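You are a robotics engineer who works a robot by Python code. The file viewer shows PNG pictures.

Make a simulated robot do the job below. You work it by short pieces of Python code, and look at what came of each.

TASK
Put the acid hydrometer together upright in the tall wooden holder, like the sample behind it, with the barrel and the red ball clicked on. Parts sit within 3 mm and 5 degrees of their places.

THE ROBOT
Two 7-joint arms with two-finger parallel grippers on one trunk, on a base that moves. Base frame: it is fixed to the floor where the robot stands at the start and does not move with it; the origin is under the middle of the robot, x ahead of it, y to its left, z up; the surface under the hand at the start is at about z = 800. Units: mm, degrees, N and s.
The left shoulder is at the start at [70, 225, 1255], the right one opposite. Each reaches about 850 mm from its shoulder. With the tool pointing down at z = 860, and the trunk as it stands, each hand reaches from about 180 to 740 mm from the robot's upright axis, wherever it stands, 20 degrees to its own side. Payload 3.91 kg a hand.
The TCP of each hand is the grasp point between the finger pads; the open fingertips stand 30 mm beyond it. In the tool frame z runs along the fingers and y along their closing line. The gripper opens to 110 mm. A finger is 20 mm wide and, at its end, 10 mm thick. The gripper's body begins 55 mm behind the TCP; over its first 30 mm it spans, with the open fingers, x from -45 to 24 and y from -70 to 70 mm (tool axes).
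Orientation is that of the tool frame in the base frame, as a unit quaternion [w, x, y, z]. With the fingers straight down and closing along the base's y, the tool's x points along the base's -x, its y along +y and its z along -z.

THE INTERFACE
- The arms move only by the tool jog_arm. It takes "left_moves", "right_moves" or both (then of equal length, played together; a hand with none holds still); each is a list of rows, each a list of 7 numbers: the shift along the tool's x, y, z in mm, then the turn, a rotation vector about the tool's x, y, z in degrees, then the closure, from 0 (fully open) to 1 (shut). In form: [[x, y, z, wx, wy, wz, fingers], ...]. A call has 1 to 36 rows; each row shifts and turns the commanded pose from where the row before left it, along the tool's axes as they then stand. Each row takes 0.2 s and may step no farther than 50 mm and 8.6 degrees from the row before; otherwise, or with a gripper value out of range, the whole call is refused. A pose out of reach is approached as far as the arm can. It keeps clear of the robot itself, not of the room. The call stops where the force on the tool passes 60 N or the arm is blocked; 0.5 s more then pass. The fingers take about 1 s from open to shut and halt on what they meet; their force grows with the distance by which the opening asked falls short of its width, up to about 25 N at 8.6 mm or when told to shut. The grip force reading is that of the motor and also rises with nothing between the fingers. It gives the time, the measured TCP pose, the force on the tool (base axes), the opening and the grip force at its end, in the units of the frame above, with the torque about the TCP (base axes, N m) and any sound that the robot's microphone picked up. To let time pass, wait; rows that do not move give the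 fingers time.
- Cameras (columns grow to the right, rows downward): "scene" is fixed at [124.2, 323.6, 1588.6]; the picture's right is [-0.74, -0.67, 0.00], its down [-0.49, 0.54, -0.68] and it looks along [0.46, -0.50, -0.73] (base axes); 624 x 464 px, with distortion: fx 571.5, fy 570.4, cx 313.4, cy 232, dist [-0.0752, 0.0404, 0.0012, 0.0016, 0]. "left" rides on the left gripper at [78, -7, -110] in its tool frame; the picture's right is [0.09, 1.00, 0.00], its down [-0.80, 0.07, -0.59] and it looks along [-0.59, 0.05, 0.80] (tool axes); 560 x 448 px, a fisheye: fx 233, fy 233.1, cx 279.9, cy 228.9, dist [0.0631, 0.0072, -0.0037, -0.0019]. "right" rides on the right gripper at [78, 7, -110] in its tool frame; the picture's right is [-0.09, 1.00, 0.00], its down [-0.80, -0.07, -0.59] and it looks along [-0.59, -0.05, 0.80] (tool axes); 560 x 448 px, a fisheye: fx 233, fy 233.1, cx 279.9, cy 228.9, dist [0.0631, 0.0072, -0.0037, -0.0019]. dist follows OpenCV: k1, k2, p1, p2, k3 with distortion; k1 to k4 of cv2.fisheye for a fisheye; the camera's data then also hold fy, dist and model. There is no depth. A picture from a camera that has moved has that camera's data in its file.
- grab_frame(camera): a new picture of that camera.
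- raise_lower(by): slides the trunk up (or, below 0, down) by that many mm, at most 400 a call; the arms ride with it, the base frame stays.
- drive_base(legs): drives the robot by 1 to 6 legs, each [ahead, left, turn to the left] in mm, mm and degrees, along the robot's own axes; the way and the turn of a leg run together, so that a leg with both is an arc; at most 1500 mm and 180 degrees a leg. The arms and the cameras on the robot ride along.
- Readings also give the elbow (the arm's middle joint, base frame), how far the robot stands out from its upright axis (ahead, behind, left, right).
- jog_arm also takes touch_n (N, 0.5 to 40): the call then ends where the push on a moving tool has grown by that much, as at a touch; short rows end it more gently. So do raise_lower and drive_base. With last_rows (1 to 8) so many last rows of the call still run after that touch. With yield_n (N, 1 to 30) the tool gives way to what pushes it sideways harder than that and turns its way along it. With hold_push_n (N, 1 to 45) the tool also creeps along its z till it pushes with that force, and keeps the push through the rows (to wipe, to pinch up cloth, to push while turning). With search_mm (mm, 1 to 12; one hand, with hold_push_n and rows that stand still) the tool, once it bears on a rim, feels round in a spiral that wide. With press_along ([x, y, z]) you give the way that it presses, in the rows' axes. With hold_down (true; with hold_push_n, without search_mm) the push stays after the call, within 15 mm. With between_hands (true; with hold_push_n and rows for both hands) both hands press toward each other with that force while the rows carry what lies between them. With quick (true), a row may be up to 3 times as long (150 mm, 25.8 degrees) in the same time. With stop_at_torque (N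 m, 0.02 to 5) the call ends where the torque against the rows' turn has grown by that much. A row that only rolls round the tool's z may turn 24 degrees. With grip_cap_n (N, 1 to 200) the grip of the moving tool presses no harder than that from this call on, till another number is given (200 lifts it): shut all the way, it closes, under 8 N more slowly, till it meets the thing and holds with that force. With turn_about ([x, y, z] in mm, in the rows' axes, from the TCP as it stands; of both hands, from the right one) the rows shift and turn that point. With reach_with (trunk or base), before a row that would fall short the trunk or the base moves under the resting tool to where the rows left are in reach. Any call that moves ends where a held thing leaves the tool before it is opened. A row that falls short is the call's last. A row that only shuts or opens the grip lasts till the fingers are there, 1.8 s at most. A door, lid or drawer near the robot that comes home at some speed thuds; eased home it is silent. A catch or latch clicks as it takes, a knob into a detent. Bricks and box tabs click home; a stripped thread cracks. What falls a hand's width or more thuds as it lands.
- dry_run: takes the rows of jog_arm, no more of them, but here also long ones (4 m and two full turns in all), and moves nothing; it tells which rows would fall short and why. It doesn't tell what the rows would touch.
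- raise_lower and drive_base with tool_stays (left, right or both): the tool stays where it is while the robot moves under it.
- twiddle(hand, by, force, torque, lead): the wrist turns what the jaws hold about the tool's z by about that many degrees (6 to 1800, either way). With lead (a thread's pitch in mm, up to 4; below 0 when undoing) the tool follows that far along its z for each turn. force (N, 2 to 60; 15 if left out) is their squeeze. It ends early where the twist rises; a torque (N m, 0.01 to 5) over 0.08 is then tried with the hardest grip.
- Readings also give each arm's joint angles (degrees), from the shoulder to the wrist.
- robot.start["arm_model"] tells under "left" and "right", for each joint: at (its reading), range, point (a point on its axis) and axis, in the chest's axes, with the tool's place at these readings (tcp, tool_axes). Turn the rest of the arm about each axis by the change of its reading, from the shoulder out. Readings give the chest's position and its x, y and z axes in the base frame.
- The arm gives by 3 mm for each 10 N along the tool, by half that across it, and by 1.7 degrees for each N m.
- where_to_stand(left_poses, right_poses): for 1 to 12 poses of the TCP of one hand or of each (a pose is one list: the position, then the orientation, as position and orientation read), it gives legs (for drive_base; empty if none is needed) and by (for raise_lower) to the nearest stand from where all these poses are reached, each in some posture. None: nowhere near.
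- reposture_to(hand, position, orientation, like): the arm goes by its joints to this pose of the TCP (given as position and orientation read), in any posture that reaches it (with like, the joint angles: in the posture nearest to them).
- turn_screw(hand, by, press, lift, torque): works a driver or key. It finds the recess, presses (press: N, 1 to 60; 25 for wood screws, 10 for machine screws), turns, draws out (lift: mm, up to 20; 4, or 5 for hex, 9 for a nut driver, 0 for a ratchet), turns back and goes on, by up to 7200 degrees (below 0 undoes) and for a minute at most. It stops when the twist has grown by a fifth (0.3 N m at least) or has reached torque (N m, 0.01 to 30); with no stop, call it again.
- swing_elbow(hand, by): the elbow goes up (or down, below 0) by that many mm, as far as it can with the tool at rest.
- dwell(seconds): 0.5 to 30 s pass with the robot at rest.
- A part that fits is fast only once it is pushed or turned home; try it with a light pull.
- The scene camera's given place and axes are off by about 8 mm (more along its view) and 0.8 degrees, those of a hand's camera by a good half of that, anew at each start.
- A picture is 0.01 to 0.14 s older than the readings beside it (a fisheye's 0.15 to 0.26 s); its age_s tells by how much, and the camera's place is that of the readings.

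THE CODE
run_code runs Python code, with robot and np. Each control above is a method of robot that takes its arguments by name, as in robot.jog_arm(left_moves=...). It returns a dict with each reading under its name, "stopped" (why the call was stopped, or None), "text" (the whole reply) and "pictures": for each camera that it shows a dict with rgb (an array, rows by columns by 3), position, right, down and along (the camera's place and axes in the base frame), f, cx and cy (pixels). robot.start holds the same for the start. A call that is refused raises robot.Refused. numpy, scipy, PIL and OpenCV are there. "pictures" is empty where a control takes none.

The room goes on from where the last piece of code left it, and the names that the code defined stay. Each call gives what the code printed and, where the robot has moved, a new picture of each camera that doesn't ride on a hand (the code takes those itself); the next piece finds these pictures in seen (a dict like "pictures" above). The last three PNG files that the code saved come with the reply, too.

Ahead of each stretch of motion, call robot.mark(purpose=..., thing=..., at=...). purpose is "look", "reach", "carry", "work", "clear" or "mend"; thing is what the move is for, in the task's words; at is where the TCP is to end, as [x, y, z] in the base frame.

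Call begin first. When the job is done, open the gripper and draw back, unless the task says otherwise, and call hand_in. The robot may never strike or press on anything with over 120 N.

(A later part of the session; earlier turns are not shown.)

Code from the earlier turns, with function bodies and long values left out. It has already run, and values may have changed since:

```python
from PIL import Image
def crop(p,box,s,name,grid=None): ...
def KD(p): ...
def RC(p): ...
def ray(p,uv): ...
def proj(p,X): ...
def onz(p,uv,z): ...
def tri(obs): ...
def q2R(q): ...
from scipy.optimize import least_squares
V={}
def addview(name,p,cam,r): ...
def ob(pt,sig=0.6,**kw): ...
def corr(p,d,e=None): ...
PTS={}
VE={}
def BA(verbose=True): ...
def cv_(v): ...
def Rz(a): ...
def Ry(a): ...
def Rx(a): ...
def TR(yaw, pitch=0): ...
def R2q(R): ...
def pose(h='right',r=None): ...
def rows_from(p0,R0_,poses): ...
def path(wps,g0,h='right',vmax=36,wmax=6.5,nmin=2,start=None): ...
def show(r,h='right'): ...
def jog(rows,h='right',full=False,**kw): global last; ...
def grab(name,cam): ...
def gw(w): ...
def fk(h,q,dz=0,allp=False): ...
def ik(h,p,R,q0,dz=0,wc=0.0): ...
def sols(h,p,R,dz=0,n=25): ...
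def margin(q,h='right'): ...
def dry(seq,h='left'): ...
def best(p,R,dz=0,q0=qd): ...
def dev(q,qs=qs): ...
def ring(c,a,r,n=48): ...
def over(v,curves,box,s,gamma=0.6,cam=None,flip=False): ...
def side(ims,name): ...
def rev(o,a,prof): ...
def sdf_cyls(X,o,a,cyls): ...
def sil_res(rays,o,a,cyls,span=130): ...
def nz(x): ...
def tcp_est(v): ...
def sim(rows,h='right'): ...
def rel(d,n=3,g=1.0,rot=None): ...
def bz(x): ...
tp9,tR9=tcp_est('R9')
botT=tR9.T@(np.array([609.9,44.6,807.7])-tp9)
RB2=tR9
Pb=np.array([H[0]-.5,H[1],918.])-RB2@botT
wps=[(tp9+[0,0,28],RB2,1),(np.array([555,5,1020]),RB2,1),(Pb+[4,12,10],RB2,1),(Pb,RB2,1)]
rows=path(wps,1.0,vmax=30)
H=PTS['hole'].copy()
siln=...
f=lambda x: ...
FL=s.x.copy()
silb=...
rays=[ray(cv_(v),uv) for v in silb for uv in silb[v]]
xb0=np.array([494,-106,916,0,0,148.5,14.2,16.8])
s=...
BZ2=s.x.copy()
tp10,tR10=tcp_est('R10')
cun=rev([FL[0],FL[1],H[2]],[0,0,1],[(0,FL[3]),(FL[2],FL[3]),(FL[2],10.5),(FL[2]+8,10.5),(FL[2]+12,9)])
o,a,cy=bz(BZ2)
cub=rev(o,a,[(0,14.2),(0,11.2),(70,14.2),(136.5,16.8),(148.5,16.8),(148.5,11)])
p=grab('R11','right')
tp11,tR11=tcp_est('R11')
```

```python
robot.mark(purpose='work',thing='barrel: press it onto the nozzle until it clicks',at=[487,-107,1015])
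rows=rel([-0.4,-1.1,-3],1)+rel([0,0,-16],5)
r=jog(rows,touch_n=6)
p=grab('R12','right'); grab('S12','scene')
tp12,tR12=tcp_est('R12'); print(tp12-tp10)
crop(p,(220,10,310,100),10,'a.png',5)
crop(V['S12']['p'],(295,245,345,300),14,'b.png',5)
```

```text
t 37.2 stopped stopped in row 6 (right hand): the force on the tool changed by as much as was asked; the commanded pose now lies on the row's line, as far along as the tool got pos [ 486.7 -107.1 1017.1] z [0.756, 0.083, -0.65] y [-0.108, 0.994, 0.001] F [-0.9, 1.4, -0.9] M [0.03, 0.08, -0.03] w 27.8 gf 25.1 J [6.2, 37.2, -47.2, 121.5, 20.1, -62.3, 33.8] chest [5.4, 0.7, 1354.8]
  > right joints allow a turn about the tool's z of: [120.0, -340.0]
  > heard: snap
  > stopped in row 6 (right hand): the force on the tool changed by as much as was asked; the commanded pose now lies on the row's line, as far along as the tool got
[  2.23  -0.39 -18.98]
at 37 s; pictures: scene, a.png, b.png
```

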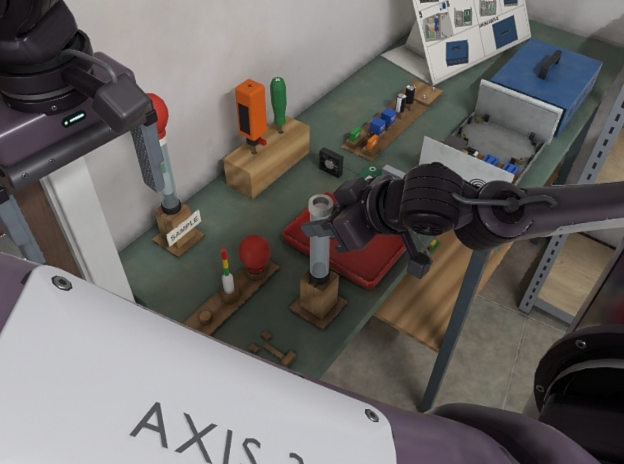

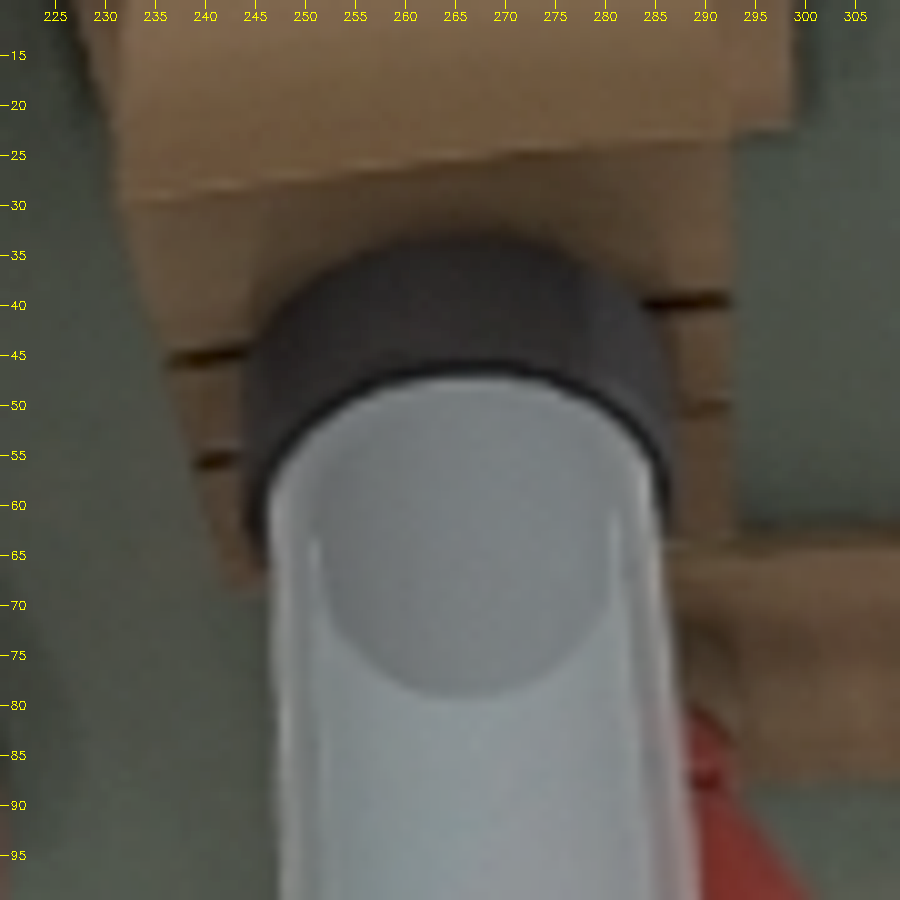

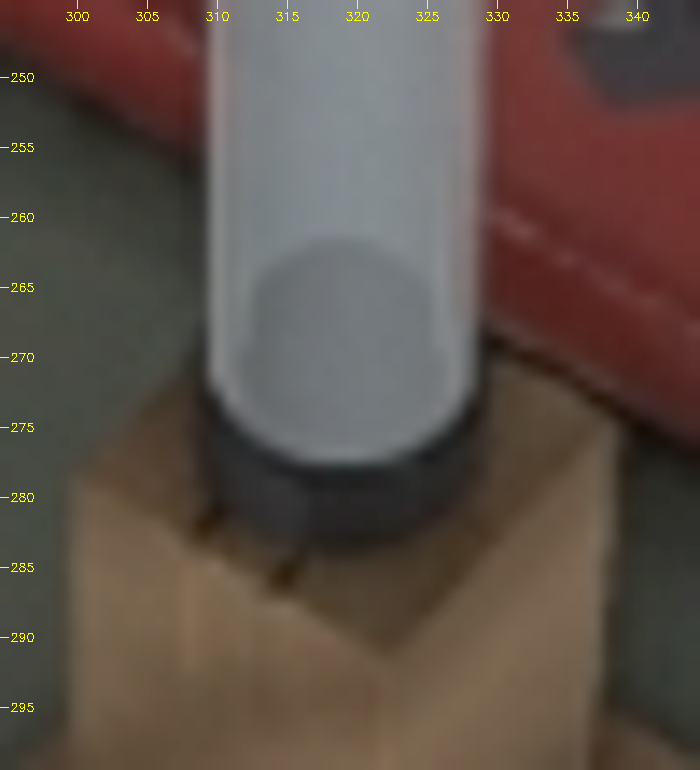

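```python
robot.mark(purpose='work',thing='barrel: light pull to check the click',at=[487,-107,1022])
r=jog(rel([0,0,5],2),touch_n=5)
p=grab('R13','right'); grab('S13','scene')
tp13,tR13=tcp_est('R13'); print(tp13-tp12)
crop(p,(220,10,310,100),10,'a.png',5)
```

```text
t 38.0 stopped None pos [ 486.8 -108.  1019.4] z [0.757, 0.083, -0.648] y [-0.108, 0.994, 0.001] F [-0.8, 0.0, -0.6] M [-0.04, 0.04, 0.0] w 27.8 gf 25.5 J [6.4, 37.3, -47.3, 122.0, 20.3, -62.9, 33.6] chest [5.5, 0.6, 1354.9]
  > right joints allow a turn about the tool's z of: [120.0, -340.0]
[ 0.37 -1.    2.83]
at 38 s; pictures: scene, a.png
```

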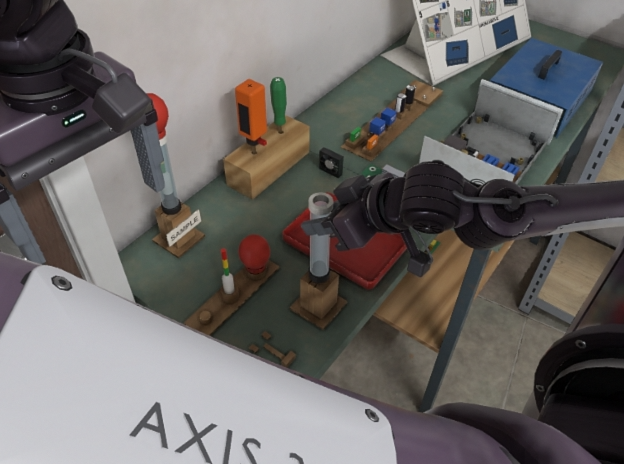

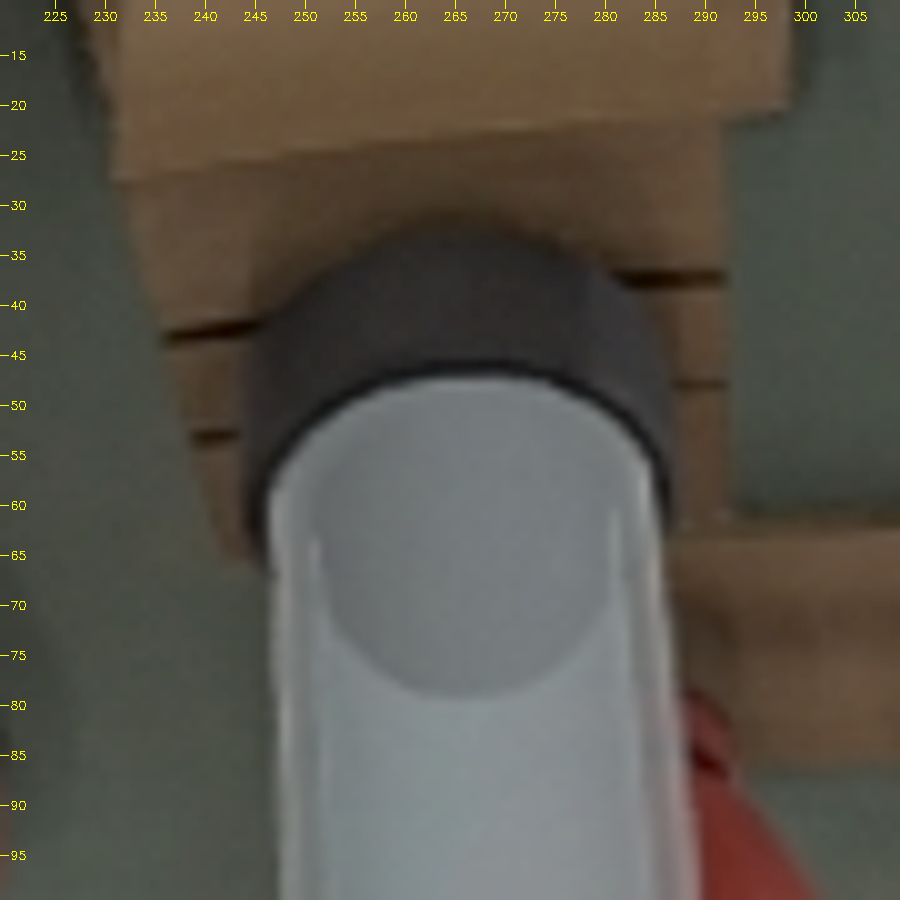

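```python
robot.mark(purpose='work',thing='barrel and nozzle: seat in the holder',at=[486,-107,1016])
r=jog(rel([-0.6,0,-8],3),touch_n=8)
p=grab('R14','right'); grab('S14','scene')
tp14,tR14=tcp_est('R14'); print(tp14-tp12)
crop(p,(220,10,310,100),8,'a.png',5)
def boxpts(x,y,z,st_=6):
    g=[np.linspace(a,b,max(2,int(abs(b-a)/st_)+2)) for a,b in (x,y,z)]
    return np.stack(np.meshgrid(*g),-1).reshape(-1,3)
def grip_pts(w):
    return {'fing':np.r_[boxpts((-10,10),(w/2,w/2+10),(5,30),4),boxpts((-10,10),(-w/2-10,-w/2),(5,30),4),boxpts((-10,10),(w/2,w/2+16),(-55,5),4),boxpts((-10,10),(-w/2-16,-w/2),(-55,5),4)],
    'body':np.r_[boxpts((-45,24),(-75,75),(-85,-55)),boxpts((-45,32),(-75,75),(-125,-85)),boxpts((-50,50),(-50,50),(-240,-125),10)],'cam':boxpts((55,112),(-20,34),(-155,-98))}
OBST={'asm':((497,-105,800),[(0,81,33),(81,243,17)]),'float':((615,-15,800),[(0,25,15),(0,66,8.5),(66,126.5,3.5)]),'ball':((624,-82,800),[(0,35,17),(35,91,26)]),'table':((700,-240,0),[(700,802,300)]),'sample':((760,-65,800),[(0,300,26),(0,80,45)])}
def clear(poses,ws,skip=()):
    out={}
    for (p_,R_),w in zip(poses,ws):
        for k,X in grip_pts(w).items():
            Xw=p_+X@R_.T
            for n,(o,cy) in OBST.items():
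                if n in skip: continue
                d=sdf_cyls(Xw,np.array(o,float),np.array([0,0,1.]),cy).min()
                if d<out.get((k,n),(1e9,))[0]: out[(k,n)]=(round(d,1),p_.round(0).tolist())
    for k,v in out.items():
        if v[0]<45: print(k,v)
RF=TR(-12,50)
corner=np.array([10,0,30.])
TF=np.array([615.8,-15.0,926.2-13])+RF[:,2]*[1,1,0]*1.5-RF@corner; print('TF',TF)
p0,R0c=pose()
wps=[(p0-30*R0c[:,2]+[0,0,32],TR(5,50),gw(52)),(np.array([490,-30,1070]),TR(-5,50),gw(44)),(np.array([535,3,1015]),RF,gw(36)),(TF-45*RF[:,2],RF,gw(32))]
rowsF=path(wps,gw(52),vmax=30)
ps=sim(rowsF); clear(ps+[(TF,RF)],[110*(1-r_[6]) for r_ in rowsF]+[32])
print(len(rowsF),robot.dry_run(right_moves=rowsF+rows_from(*ps[-1],[(TF,RF,1),(TF+[0,0,40],RF,1),(np.array([540,-30,1150]),TR(0,50),1),(np.array([480,-107,1185]),TR(6,50),1),(np.array([480,-107,1070]),TR(6,50),1)]))['text'])
```

```text
t 39.0 stopped None pos [ 487.1 -108.5 1015.8] z [0.76, 0.083, -0.644] y [-0.108, 0.994, 0.0] F [-0.4, -0.8, 6.6] M [-0.02, 0.07, -0.02] w 27.8 gf 24.8 J [6.3, 37.5, -47.8, 121.4, 21.1, -61.8, 33.5] chest [3.1, 0.9, 1354.9]
  > right joints allow a turn about the tool's z of: [120.0, -340.0]
[ 0.09 -1.14 -0.67]
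TF [600.73 -11.8  940.14]
('fing', 'asm') (np.float64(-0.3), [478.0, -59.0, 1070.0])
('fing', 'float') (np.float64(12.4), [601.0, -12.0, 940.0])
('fing', 'ball') (np.float64(28.1), [601.0, -12.0, 940.0])
('body', 'asm') (np.float64(20.7), [567.0, -5.0, 969.0])
12 every row is in reach
at 39 s; pictures: scene, a.png
```

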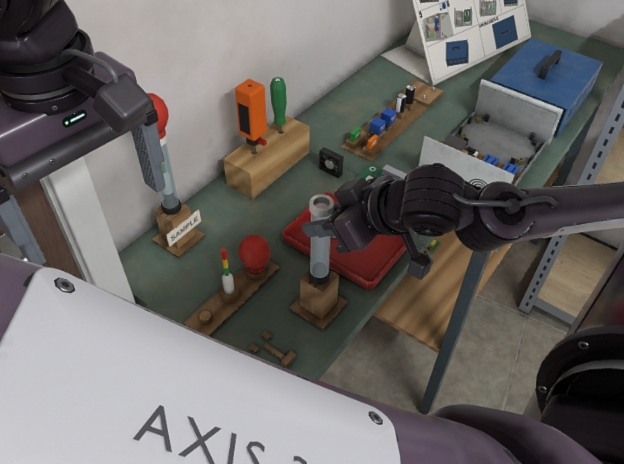

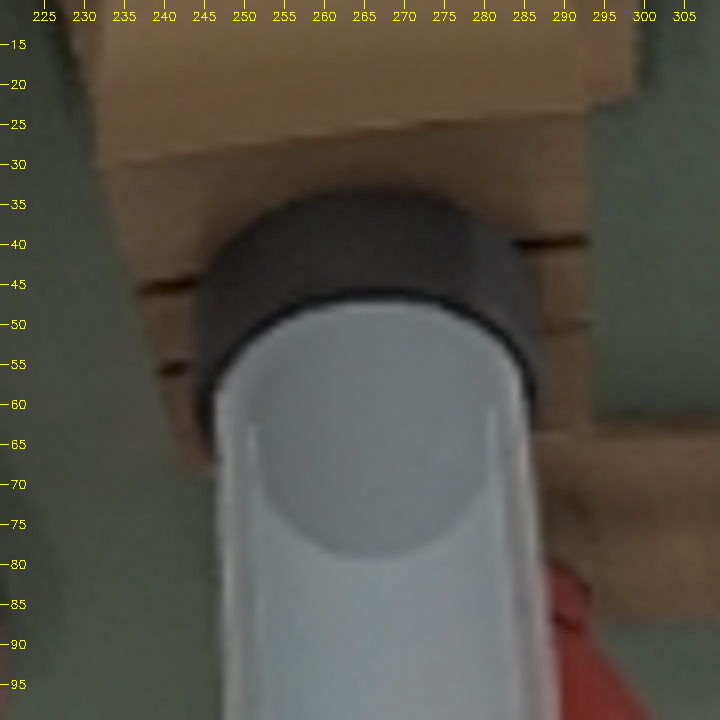

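```python
robot.mark(purpose='clear',thing='barrel',at=[465,-110,1084])
r=jog([[0,0,0,0,0,0,gw(54)]])
p0,R0c=pose()
wps=[(p0+[-22,-2,66],TR(5,50),gw(54)),(np.array([488,-32,1085]),TR(-5,50),gw(44)),(np.array([535,5,1020]),RF,gw(36)),(TF-42*RF[:,2]+[0,0,2],RF,gw(32))]
rowsF=path(wps,gw(54),vmax=30)
ps=sim(rowsF); clear(ps+[(TF,RF)],[110*(1-r_[6]) for r_ in rowsF]+[32])
for (p_,R_) in ps: print(p_.round(0),end=' ')
print(robot.dry_run(right_moves=rowsF)['text'])
```

```text
t 40.8 stopped None pos [ 486.8 -108.7 1016.3] z [0.759, 0.082, -0.646] y [-0.106, 0.994, 0.001] F [-0.1, 0.0, 0.1] M [0.05, 0.01, 0.02] w 54.1 gf 0.0 J [6.1, 37.6, -47.7, 121.7, 21.0, -61.9, 33.5] chest [5.3, 0.2, 1355.0]
  > right joints allow a turn about the tool's z of: [120.0, -340.0]
('fing', 'asm') (np.float64(7.1), [473.0, -110.0, 1052.0])
('fing', 'float') (np.float64(12.4), [601.0, -12.0, 940.0])
('fing', 'ball') (np.float64(28.1), [601.0, -12.0, 940.0])
('body', 'asm') (np.float64(20.7), [569.0, -5.0, 969.0])
[ 482. -109. 1027.] [ 473. -110. 1052.] [ 466. -111. 1078.] [ 466. -106. 1083.] [ 473.  -77. 1084.] [ 483.  -42. 1085.] [ 495.  -23. 1081.] [ 509.   -7. 1061.] [ 526.    3. 1034.] [ 541.    5. 1011.] [557.   2. 988.] [566.  -3. 974.] [569.  -5. 969.] every row is in reach
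at 41 s; pictures: scene
```

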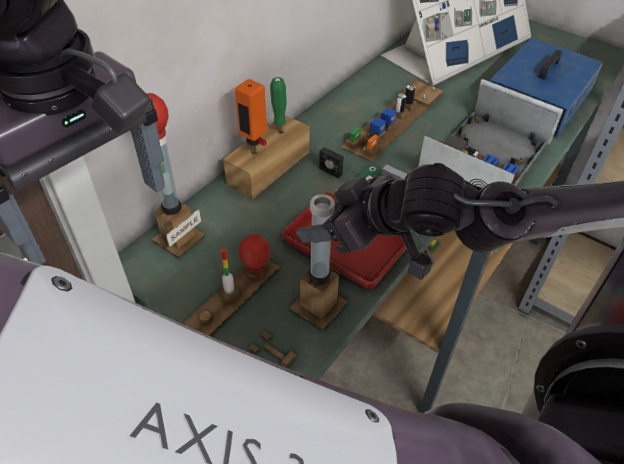

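```python
grab('R15','right'); grab('S15','scene'); grab('L15','left')
robot.mark(purpose='reach',thing='float of the hydrometer',at=[float(x) for x in TF])
r=jog(rowsF)
p=grab('R16','right'); grab('S16','scene'); grab('L16','left')
Image.fromarray(p['rgb']).resize((1120,896),Image.LANCZOS).save('a.png')
crop(p,(230,60,330,230),6,'b.png',5)
c=cv_('R16')
for n in ('ftip','f_ry','f_yg','f_gw','ball','rkNL','rkNR','rkFL'): print(n,proj(c,PTS[n])[0])
```

```text
t 44.6 stopped None pos [570.7  -4.2 967.3] z [0.749, -0.162, -0.643] y [0.208, 0.978, -0.004] F [0.1, 0.5, 0.1] M [-0.01, -0.02, 0.05] w 32.3 gf 0.0 J [41.2, 15.5, -81.6, 85.2, 31.3, -75.9, 60.0] chest [6.1, 0.2, 1355.7]
  > right joints allow a turn about the tool's z of: [130.0, -360.0]
ftip [274.06 172.38]
f_ry [272.53 149.12]
f_yg [270.94 126.72]
f_gw [269.59 106.86]
ball [207.29 123.72]
rkNL [354.04  13.94]
rkNR [169.97  80.69]
rkFL [359.63  53.19]
at 45 s; pictures: scene, a.png, b.png
```

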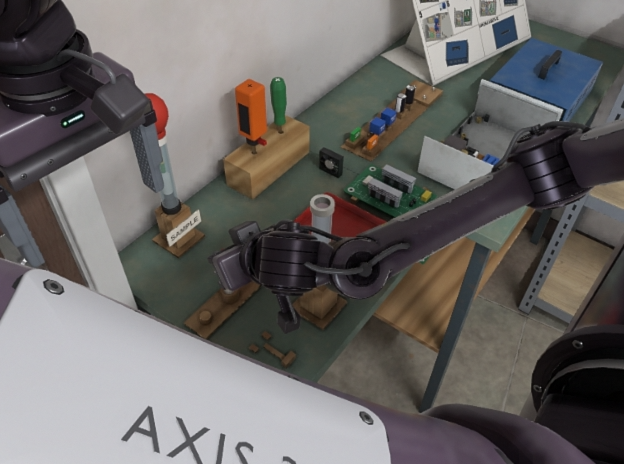

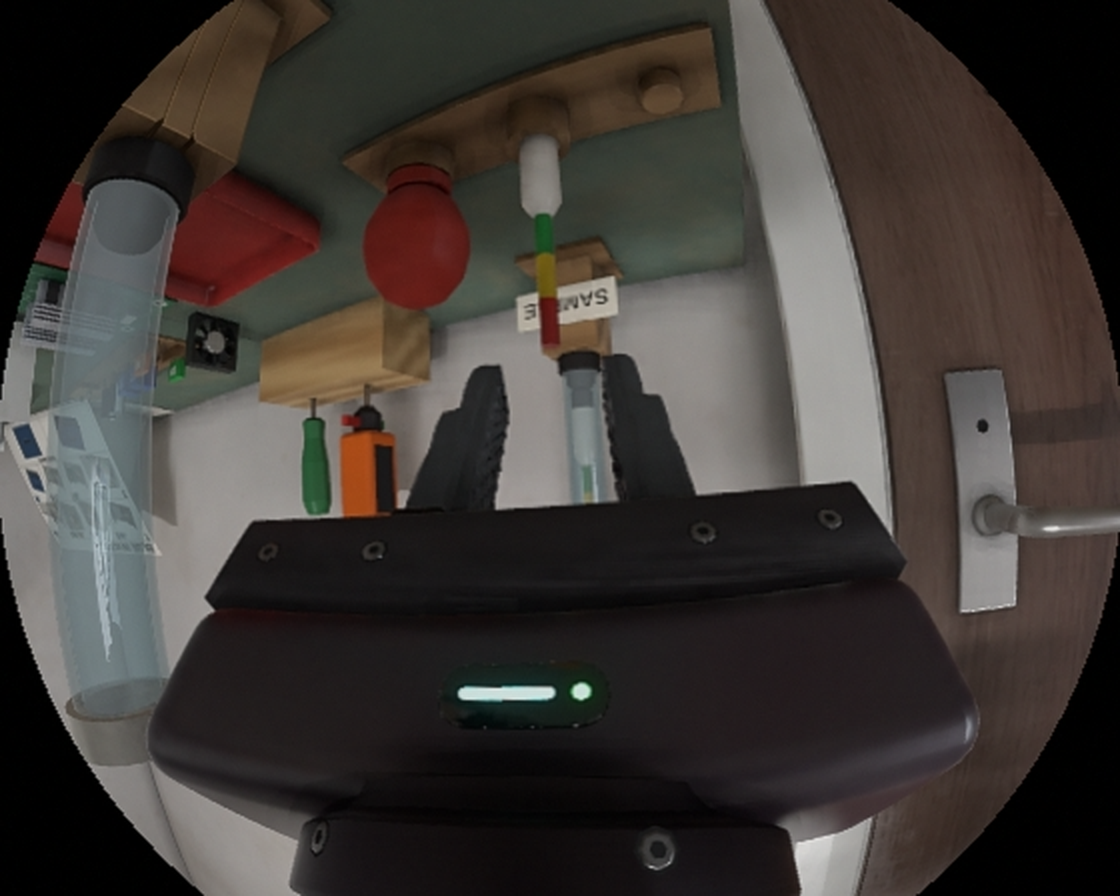

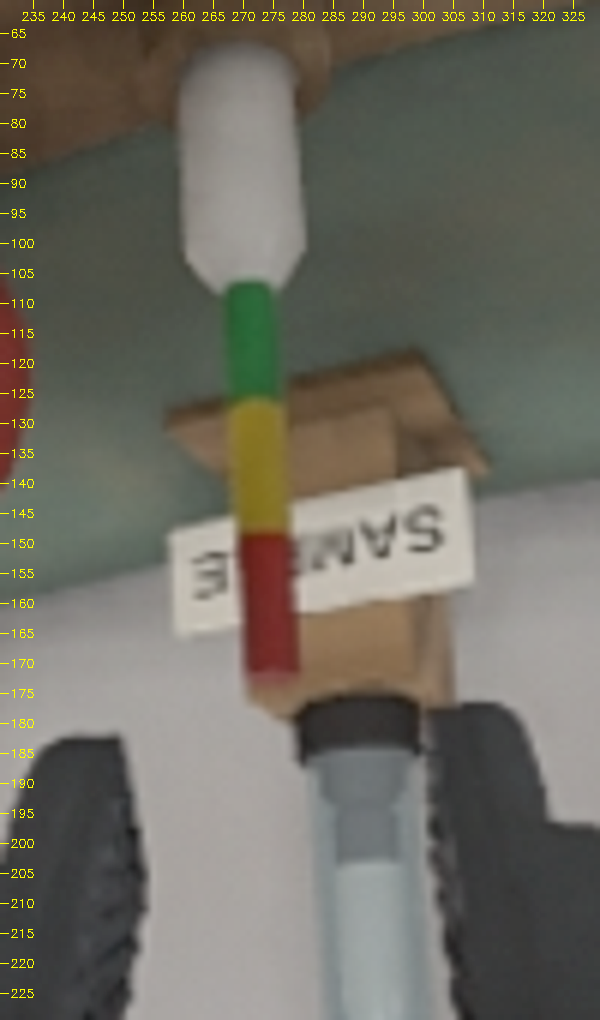

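```python
ob('ftip',R16=(274.8,172.2)); ob('f_ry',0.5,R16=(273.5,148.3)); ob('f_yg',0.5,R16=(272.2,126)); ob('f_gw',0.5,R16=(271,106.3))
ob('rkNL',0.8,R16=(355.5,13)); ob('rkNR',0.8,R16=(170.7,80)); ob('rkFL',0.8,R16=(360.2,52.7)); ob('ball',0.8,R16=(208,123))
BA(False); print(PTS['ftip'],PTS['f_gw'],PTS['ball'],VE['R16'])
tp16,tR16=tcp_est('R16'); tp16=tp16+VE['R16'][:3]*0.5
F0=np.array([616.3,PTS['ftip'][1],PTS['ftip'][2]])
TF=F0+[0,0,-14]+RF[:,2]*[1,1,0]*0.8-RF@corner; print(TF,tp16)
rows=path([(TF,RF,gw(22))],gw(32),vmax=14,start=(tp16,tR16))
r=jog(rows+[[0,0,0,0,0,0,1.0]],grip_cap_n=12)
p=grab('R17','right')
crop(p,(220,50,330,240),5,'a.png',5)
```

```text
[616.1  -14.95 926.16] [614.97 -14.68 866.41] [623.93 -81.9  861.6 ] [ 0.1  -0.52  0.18  0.03  0.02  0.04]
[600.71 -11.63 939.1 ] [570.6   -4.59 966.8 ]
t 47.9 stopped None pos [598.6 -11.6 937.1] z [0.751, -0.157, -0.642] y [0.206, 0.979, 0.002] F [-0.4, -0.4, 0.5] M [0.02, -0.01, -0.01] w 7.3 gf 11.9 J [38.6, 12.7, -76.8, 76.2, 27.4, -68.1, 60.5] chest [6.1, 0.2, 1355.7]
  > right joints allow a turn about the tool's z of: [110.0, -360.0]
at 48 s; pictures: scene, a.png
```

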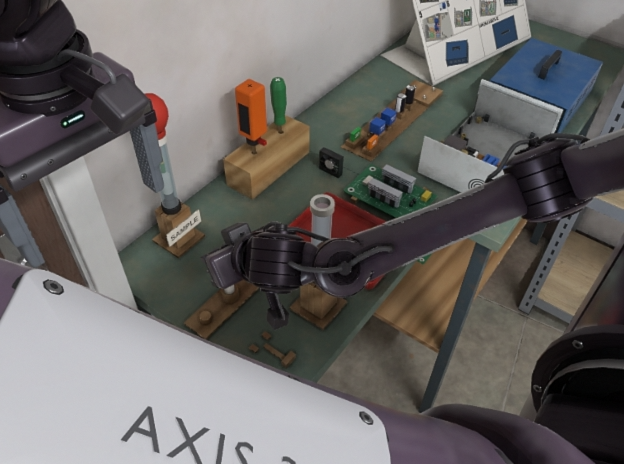

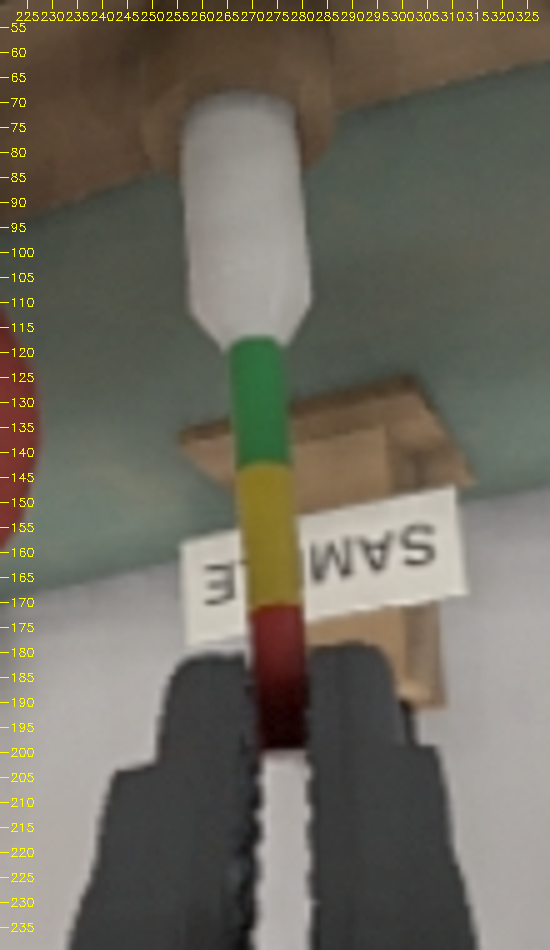

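```python
grab('S17','scene'); grab('L17','left')
crop(V['S17']['p'],(303,187,341,225),18,'a.png',5)
c=cv_('L16'); print(proj(c,[497,-105,1043]))
crop(V['L15']['p'],(85,115,135,165),14,'b.png',5)
cuA=rev([497,-105.2,894.5],[0,0,1],[(-13,16.3),(0,16.3),(0,14.3),(70,14.3),(136.5,16.8),(148.5,16.8),(148.5,11)])
side([over('R16',cuA,(10,55,110,395),3),over('S17',cuA,(303,187,341,245),12),over('L16',cuA,(85,105,160,165),8)],'c.png')
```

```text
[[101.83 139.67]]
at 48 s; pictures: a.png, b.png, c.png
```

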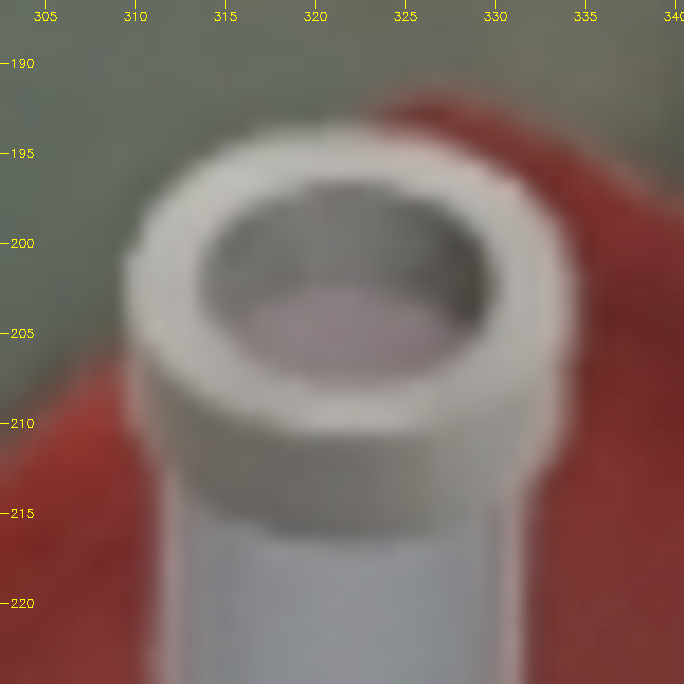

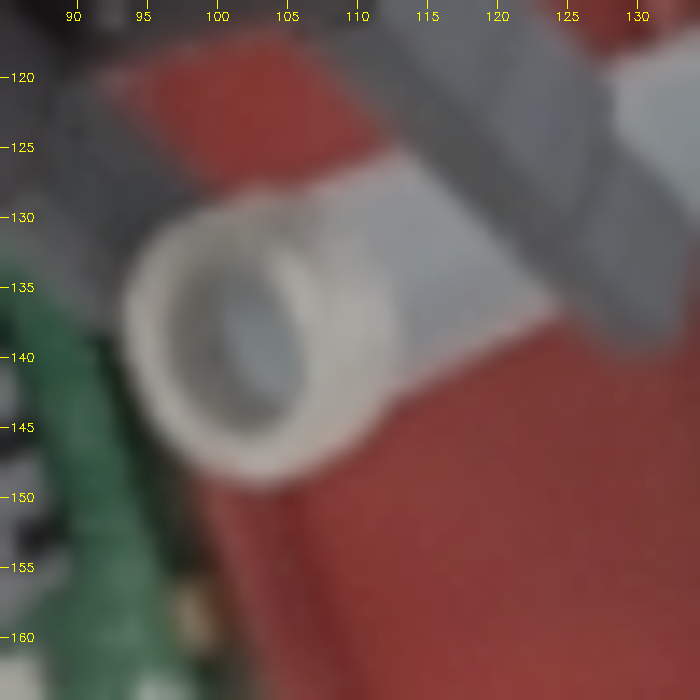

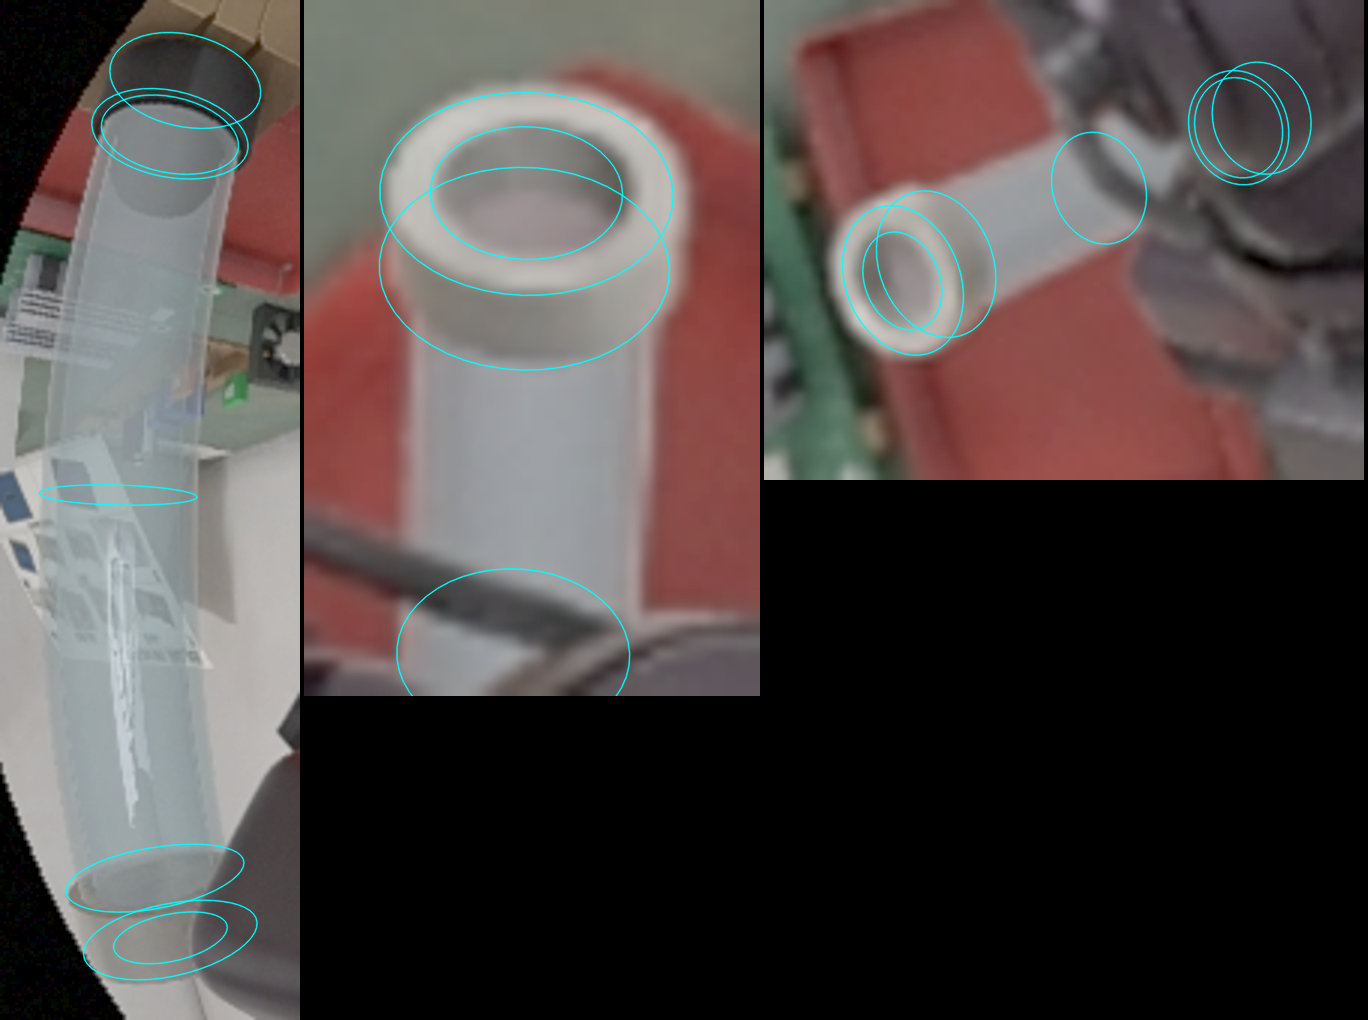

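```python
tp17,tR17=tcp_est('R17')
fbT=tR17.T@(np.array([616.0,-14.9,807.])-tp17); ftT=tR17.T@(np.array([616.1,-14.95,926.2])-tp17)
M=np.array([496.6,-106.2,1044.])
RF2=Rz(14)@tR17
Pf=M+[0,0,18]-RF2@fbT
wps=[(tp17+[0,0,35],tR17,1),(np.array([570,-25,1100]),Rz(3)@tR17,1),(np.array([520,-62,1185]),Rz(9)@tR17,1),(Pf+[3,6,6],RF2,1),(Pf,RF2,1)]
rows=path(wps,1.0,vmax=30)
ps=sim(rows); clear(ps,[7]*len(ps),skip=('float',))
for p_,R_ in ps: print(p_.round(0),'bot',(p_+R_@fbT).round(0))
print(robot.dry_run(right_moves=rows+rows_from(*ps[-1],[(Pf-[0,0,118],RF2,1)]))['text'])
```

```text
('fing', 'ball') (np.float64(39.8), [599.0, -12.0, 945.0])
('body', 'asm') (np.float64(16.8), [593.0, -14.0, 1022.0])
[599. -12. 945.] bot [616. -15. 815.]
[599. -12. 965.] bot [616. -15. 835.]
[598. -12. 993.] bot [615. -15. 863.]
[ 593.  -14. 1022.] bot [610. -17. 892.]
[ 586.  -17. 1050.] bot [603. -20. 921.]
[ 578.  -21. 1078.] bot [595. -24. 948.]
[ 569.  -26. 1104.] bot [586. -28. 974.]
[ 558.  -33. 1131.] bot [ 575.  -34. 1001.]
[ 544.  -43. 1157.] bot [ 561.  -44. 1028.]
[ 529.  -55. 1178.] bot [ 546.  -55. 1048.]
[ 511.  -70. 1189.] bot [ 529.  -70. 1060.]
[ 490.  -91. 1197.] bot [ 507.  -90. 1067.]
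[ 481. -104. 1197.] bot [ 498. -102. 1067.]
[ 479. -107. 1192.] bot [ 497. -106. 1062.]
every row is in reach
at 48 s; pictures: scene
```

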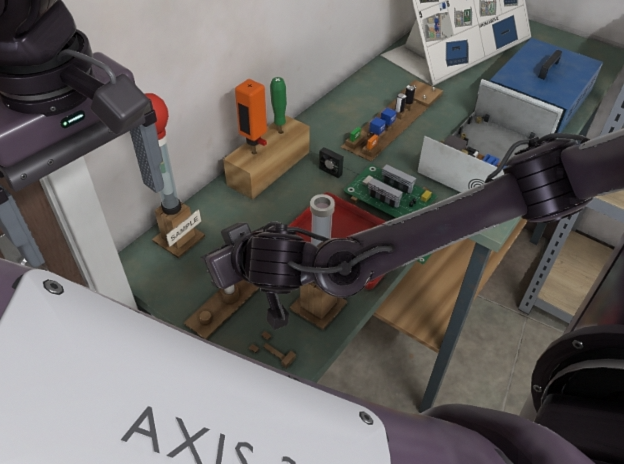

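```python
robot.mark(purpose='carry',thing='float into the barrel',at=[float(Pf[0]),float(Pf[1]),1074.])
r=jog(rows)
p=grab('R18','right'); grab('S18','scene'); grab('L18','left')
tp18,tR18=tcp_est('R18'); print(tp18,tp18+tR18@fbT)
crop(p,(215,0,330,215),5,'a.png',5)
crop(V['S18']['p'],(295,120,355,230),9,'b.png',5)
crop(V['L18']['p'],(45,115,125,200),10,'c.png',5)
```

```text
t 51.7 stopped None pos [ 479.9 -108.8 1190.3] z [0.766, 0.028, -0.642] y [-0.033, 0.999, 0.004] F [-0.6, 0.3, -0.9] M [0.02, -0.02, 0.0] w 7.3 gf 12.3 J [20.9, 30.5, -41.1, 136.6, 21.7, -94.5, 26.8] chest [4.8, -0.5, 1355.5]
  > right joints allow a turn about the tool's z of: [170.0, -230.0]
[ 480.35 -108.31 1189.83] [ 497.72 -106.84 1060.11]
at 52 s; pictures: scene, a.png, b.png, c.png
```

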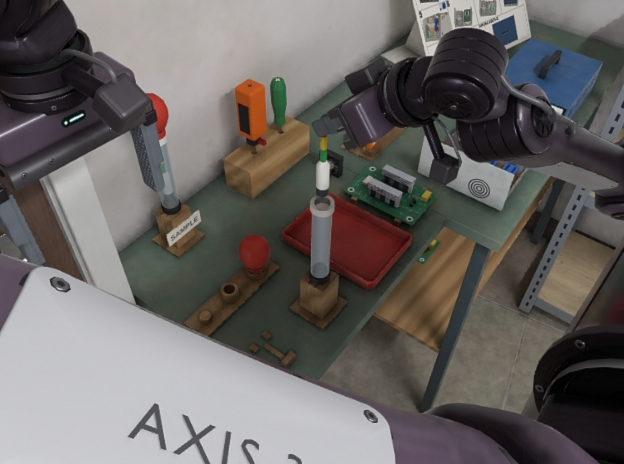

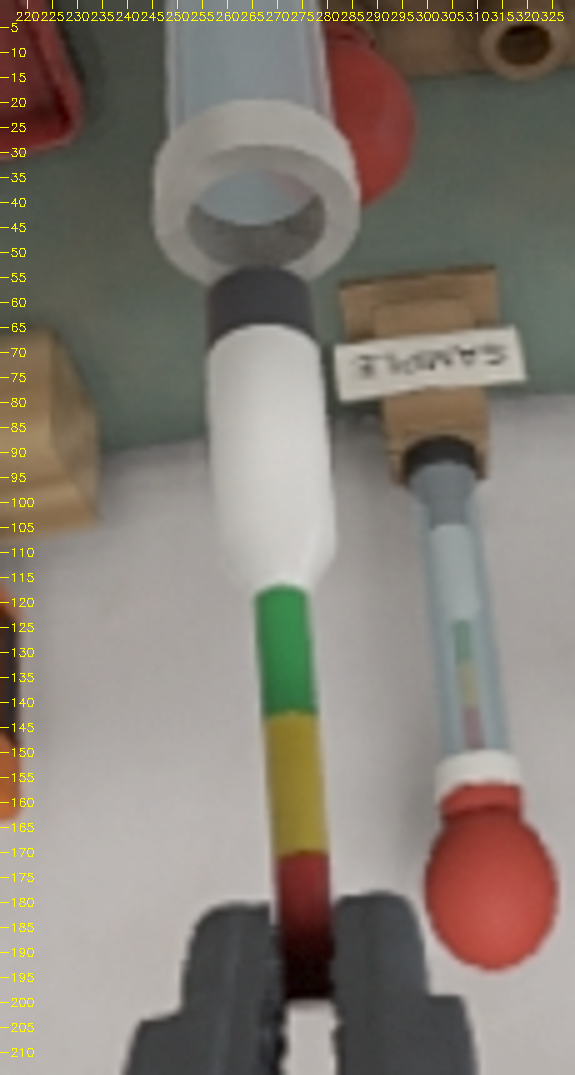

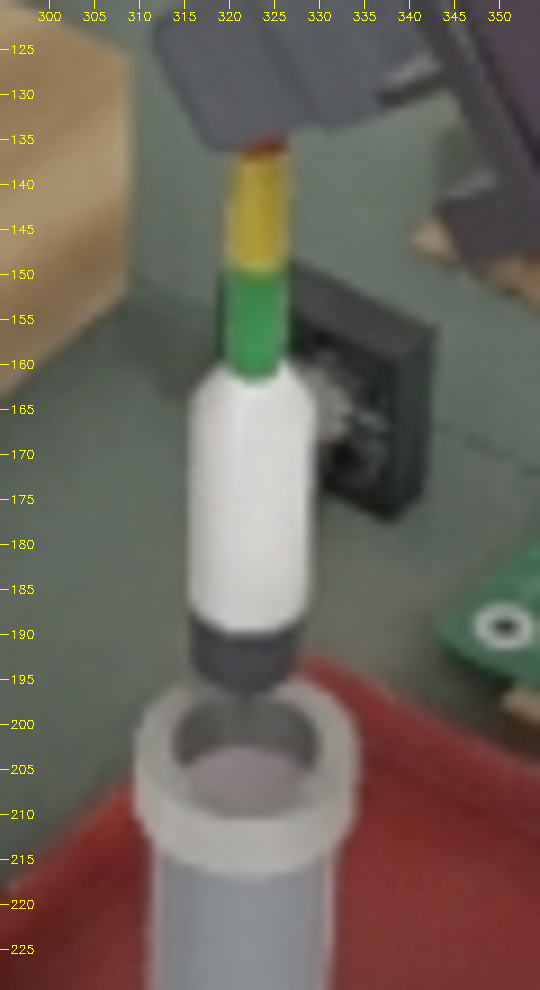

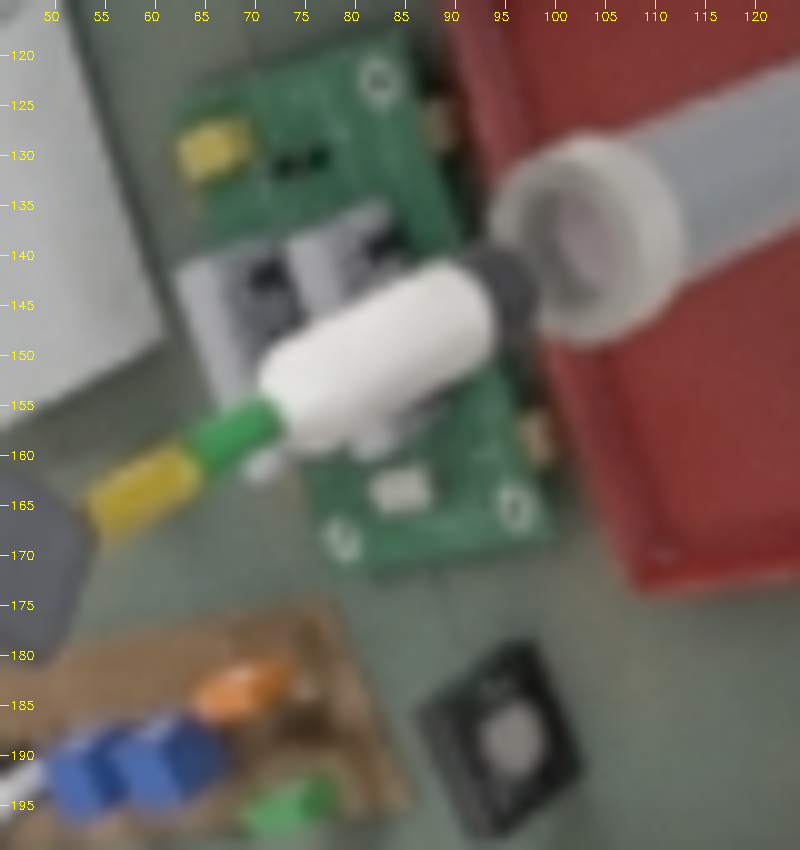

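```python
m,e=tri([(cv_('R18'),(265.8,43.3)),(cv_('S18'),(321.7,202.3)),(cv_('L18'),(101.2,138.8))]); print(m,e)
silf={'R18':[(266,52.7),(256.2,60),(276.7,59),(258,55.5),(274,54.7),(256,75),(279,75),(258,103),(281.7,103)],
'S18':[(321.5,196.5),(315.7,190),(327.7,190),(315.6,170),(329.3,170),(317,194.3),(326,194.6)],'L18':[(98.5,143.5),(93,138.8),(96,148),(80,144.3),(84,155.7)]}
rays=[ray(cv_(v),uv) for v in silf for uv in silf[v]]
def fz(x):
    a=np.array([x[3]/100,x[4]/100,1]); a/=np.linalg.norm(a); return x[:3],a,[(0,52,x[5])]
xf0=np.array([497,-106,1060,0,0,8.])
s=least_squares(lambda x:np.r_[sil_res(rays,*fz(x),span=80),np.array([.02,.02,.02,.2,.2,.2])*(x-xf0)],xf0+0.01,loss='soft_l1',f_scale=.5)
print('float',s.x,s.fun[:len(rays)].round(1)); FZ=s.x.copy(); print('offset',FZ[:3]-m)
```

```text
[ 495.62 -105.25 1044.04] [array([ 0.5, -0.7]), array([0.1, 0.2]), array([-0.3,  0.5])]
float [ 497.35 -106.12 1062.17   -0.71    0.24    8.46] [-0.3 -0.4 -0.4 -0.1 -0.3  0.4  0.1 -0.   0.1  0.5 -0.4 -0.3  0.3  0.6 -0.3 -0.3  0.9 -0.1 -0.5  0.7  1.2]
offset [ 1.74 -0.87 18.13]
at 52 s; pictures: none, as the robot has not moved
```

```python
rows=rel([-1.3,0.7,-10],1)+rel([0,0,-104.5],10)
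r=jog(rows,touch_n=3)
p=grab('R19','right'); grab('S19','scene'); grab('L19','left')
tp19,tR19=tcp_est('R19'); print(tp19,'corner',tp19+tR19@corner,'bottom',FZ[:3]+tp19-tp18)
crop(p,(215,20,330,235),5,'a.png',5)
crop(V['S19']['p'],(295,170,355,290),8,'b.png',5)
```

```text
t 56.7 stopped None pos [ 478.1 -107.7 1076.2] z [0.765, 0.026, -0.643] y [-0.032, 0.999, 0.003] F [1.2, -0.2, 0.4] M [-0.01, 0.06, 0.0] w 7.3 gf 11.7 J [18.8, 42.6, -56.7, 129.1, 25.5, -75.5, 40.0] chest [4.6, -0.8, 1355.5]
  > right joints allow a turn about the tool's z of: [180.0, -360.0]
[ 479.19 -107.52 1075.92] corner [ 495.71 -106.92 1048.96] bottom [ 496.19 -105.33  948.25]
at 57 s; pictures: scene, a.png, b.png
```

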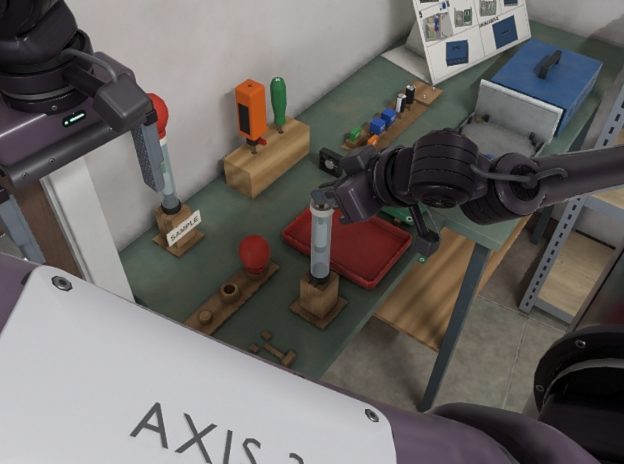

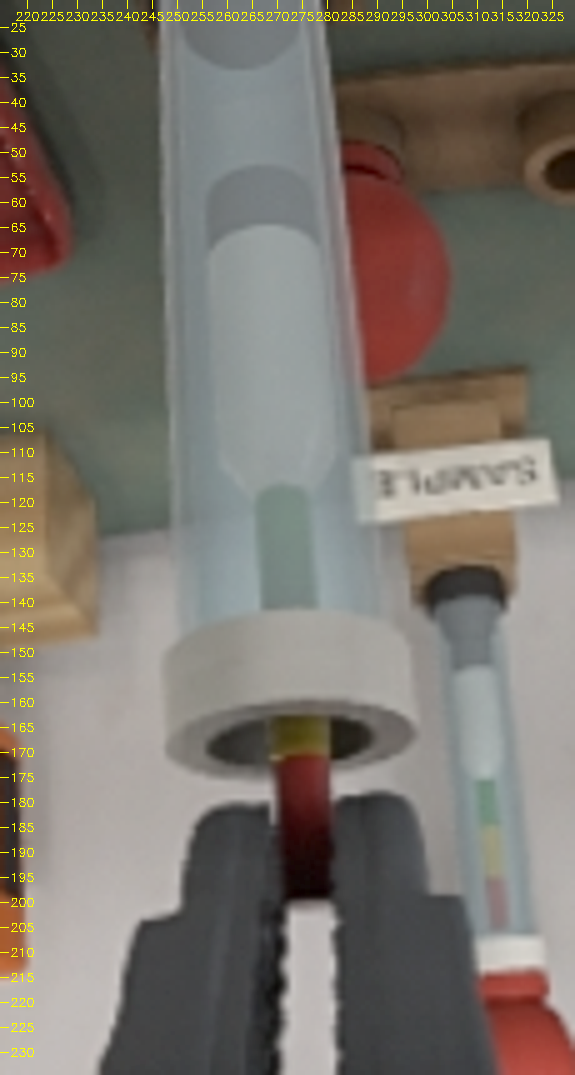

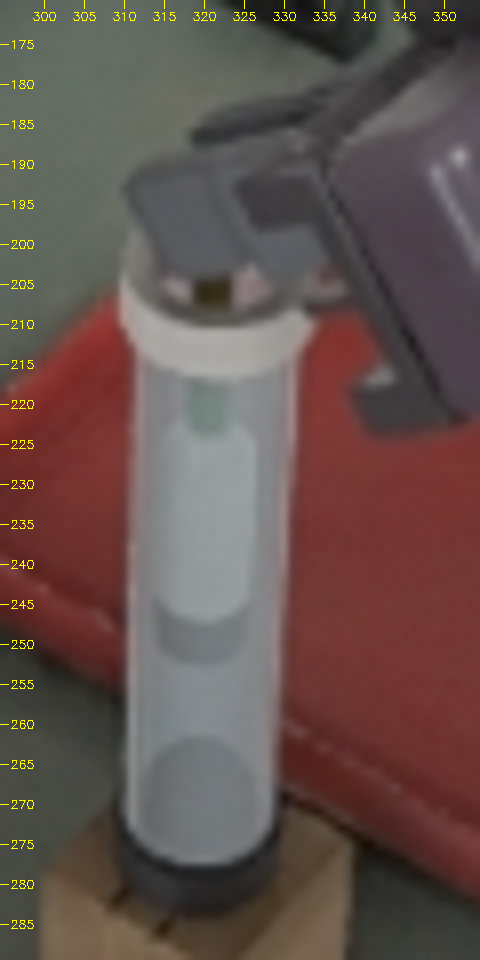

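```python
rows=rel([0,0,-3.5],1)+[[0,0,0,0,0,0,gw(20)],[0,0,0,0,0,0,gw(20)]]
r=jog(rows)
p=grab('R20','right'); grab('S20','scene')
side([over('R20',[],(215,0,330,235),4,gamma=.8),over('S20',[],(295,170,355,290),8,gamma=.8)],'a.png')
Bc=PTS['ball']
def ballcurves(c):
    t=np.linspace(-1.0,1.4,9); return rev(c,[0,0,1],[(29*np.sin(k),25*np.cos(k)) for k in t]+[(-25,15.5),(-35,15.5)])
side([over('R8',ballcurves(Bc),(105,70,180,170),6),over('R16',ballcurves(Bc),(170,62,245,162),6),over('S20',ballcurves(Bc),(230,228,280,285),8)],'b.png')
```

```text
t 57.8 stopped None pos [ 477.9 -105.8 1073.5] z [0.765, 0.028, -0.643] y [-0.033, 0.999, 0.004] F [-0.8, -0.2, 0.3] M [0.0, -0.01, -0.01] w 20.1 gf 0.1 J [18.8, 42.7, -57.2, 128.8, 25.8, -75.2, 40.1] chest [4.6, -0.7, 1355.5]
  > right joints allow a turn about the tool's z of: [170.0, -360.0]
at 58 s; pictures: scene, a.png, b.png
```

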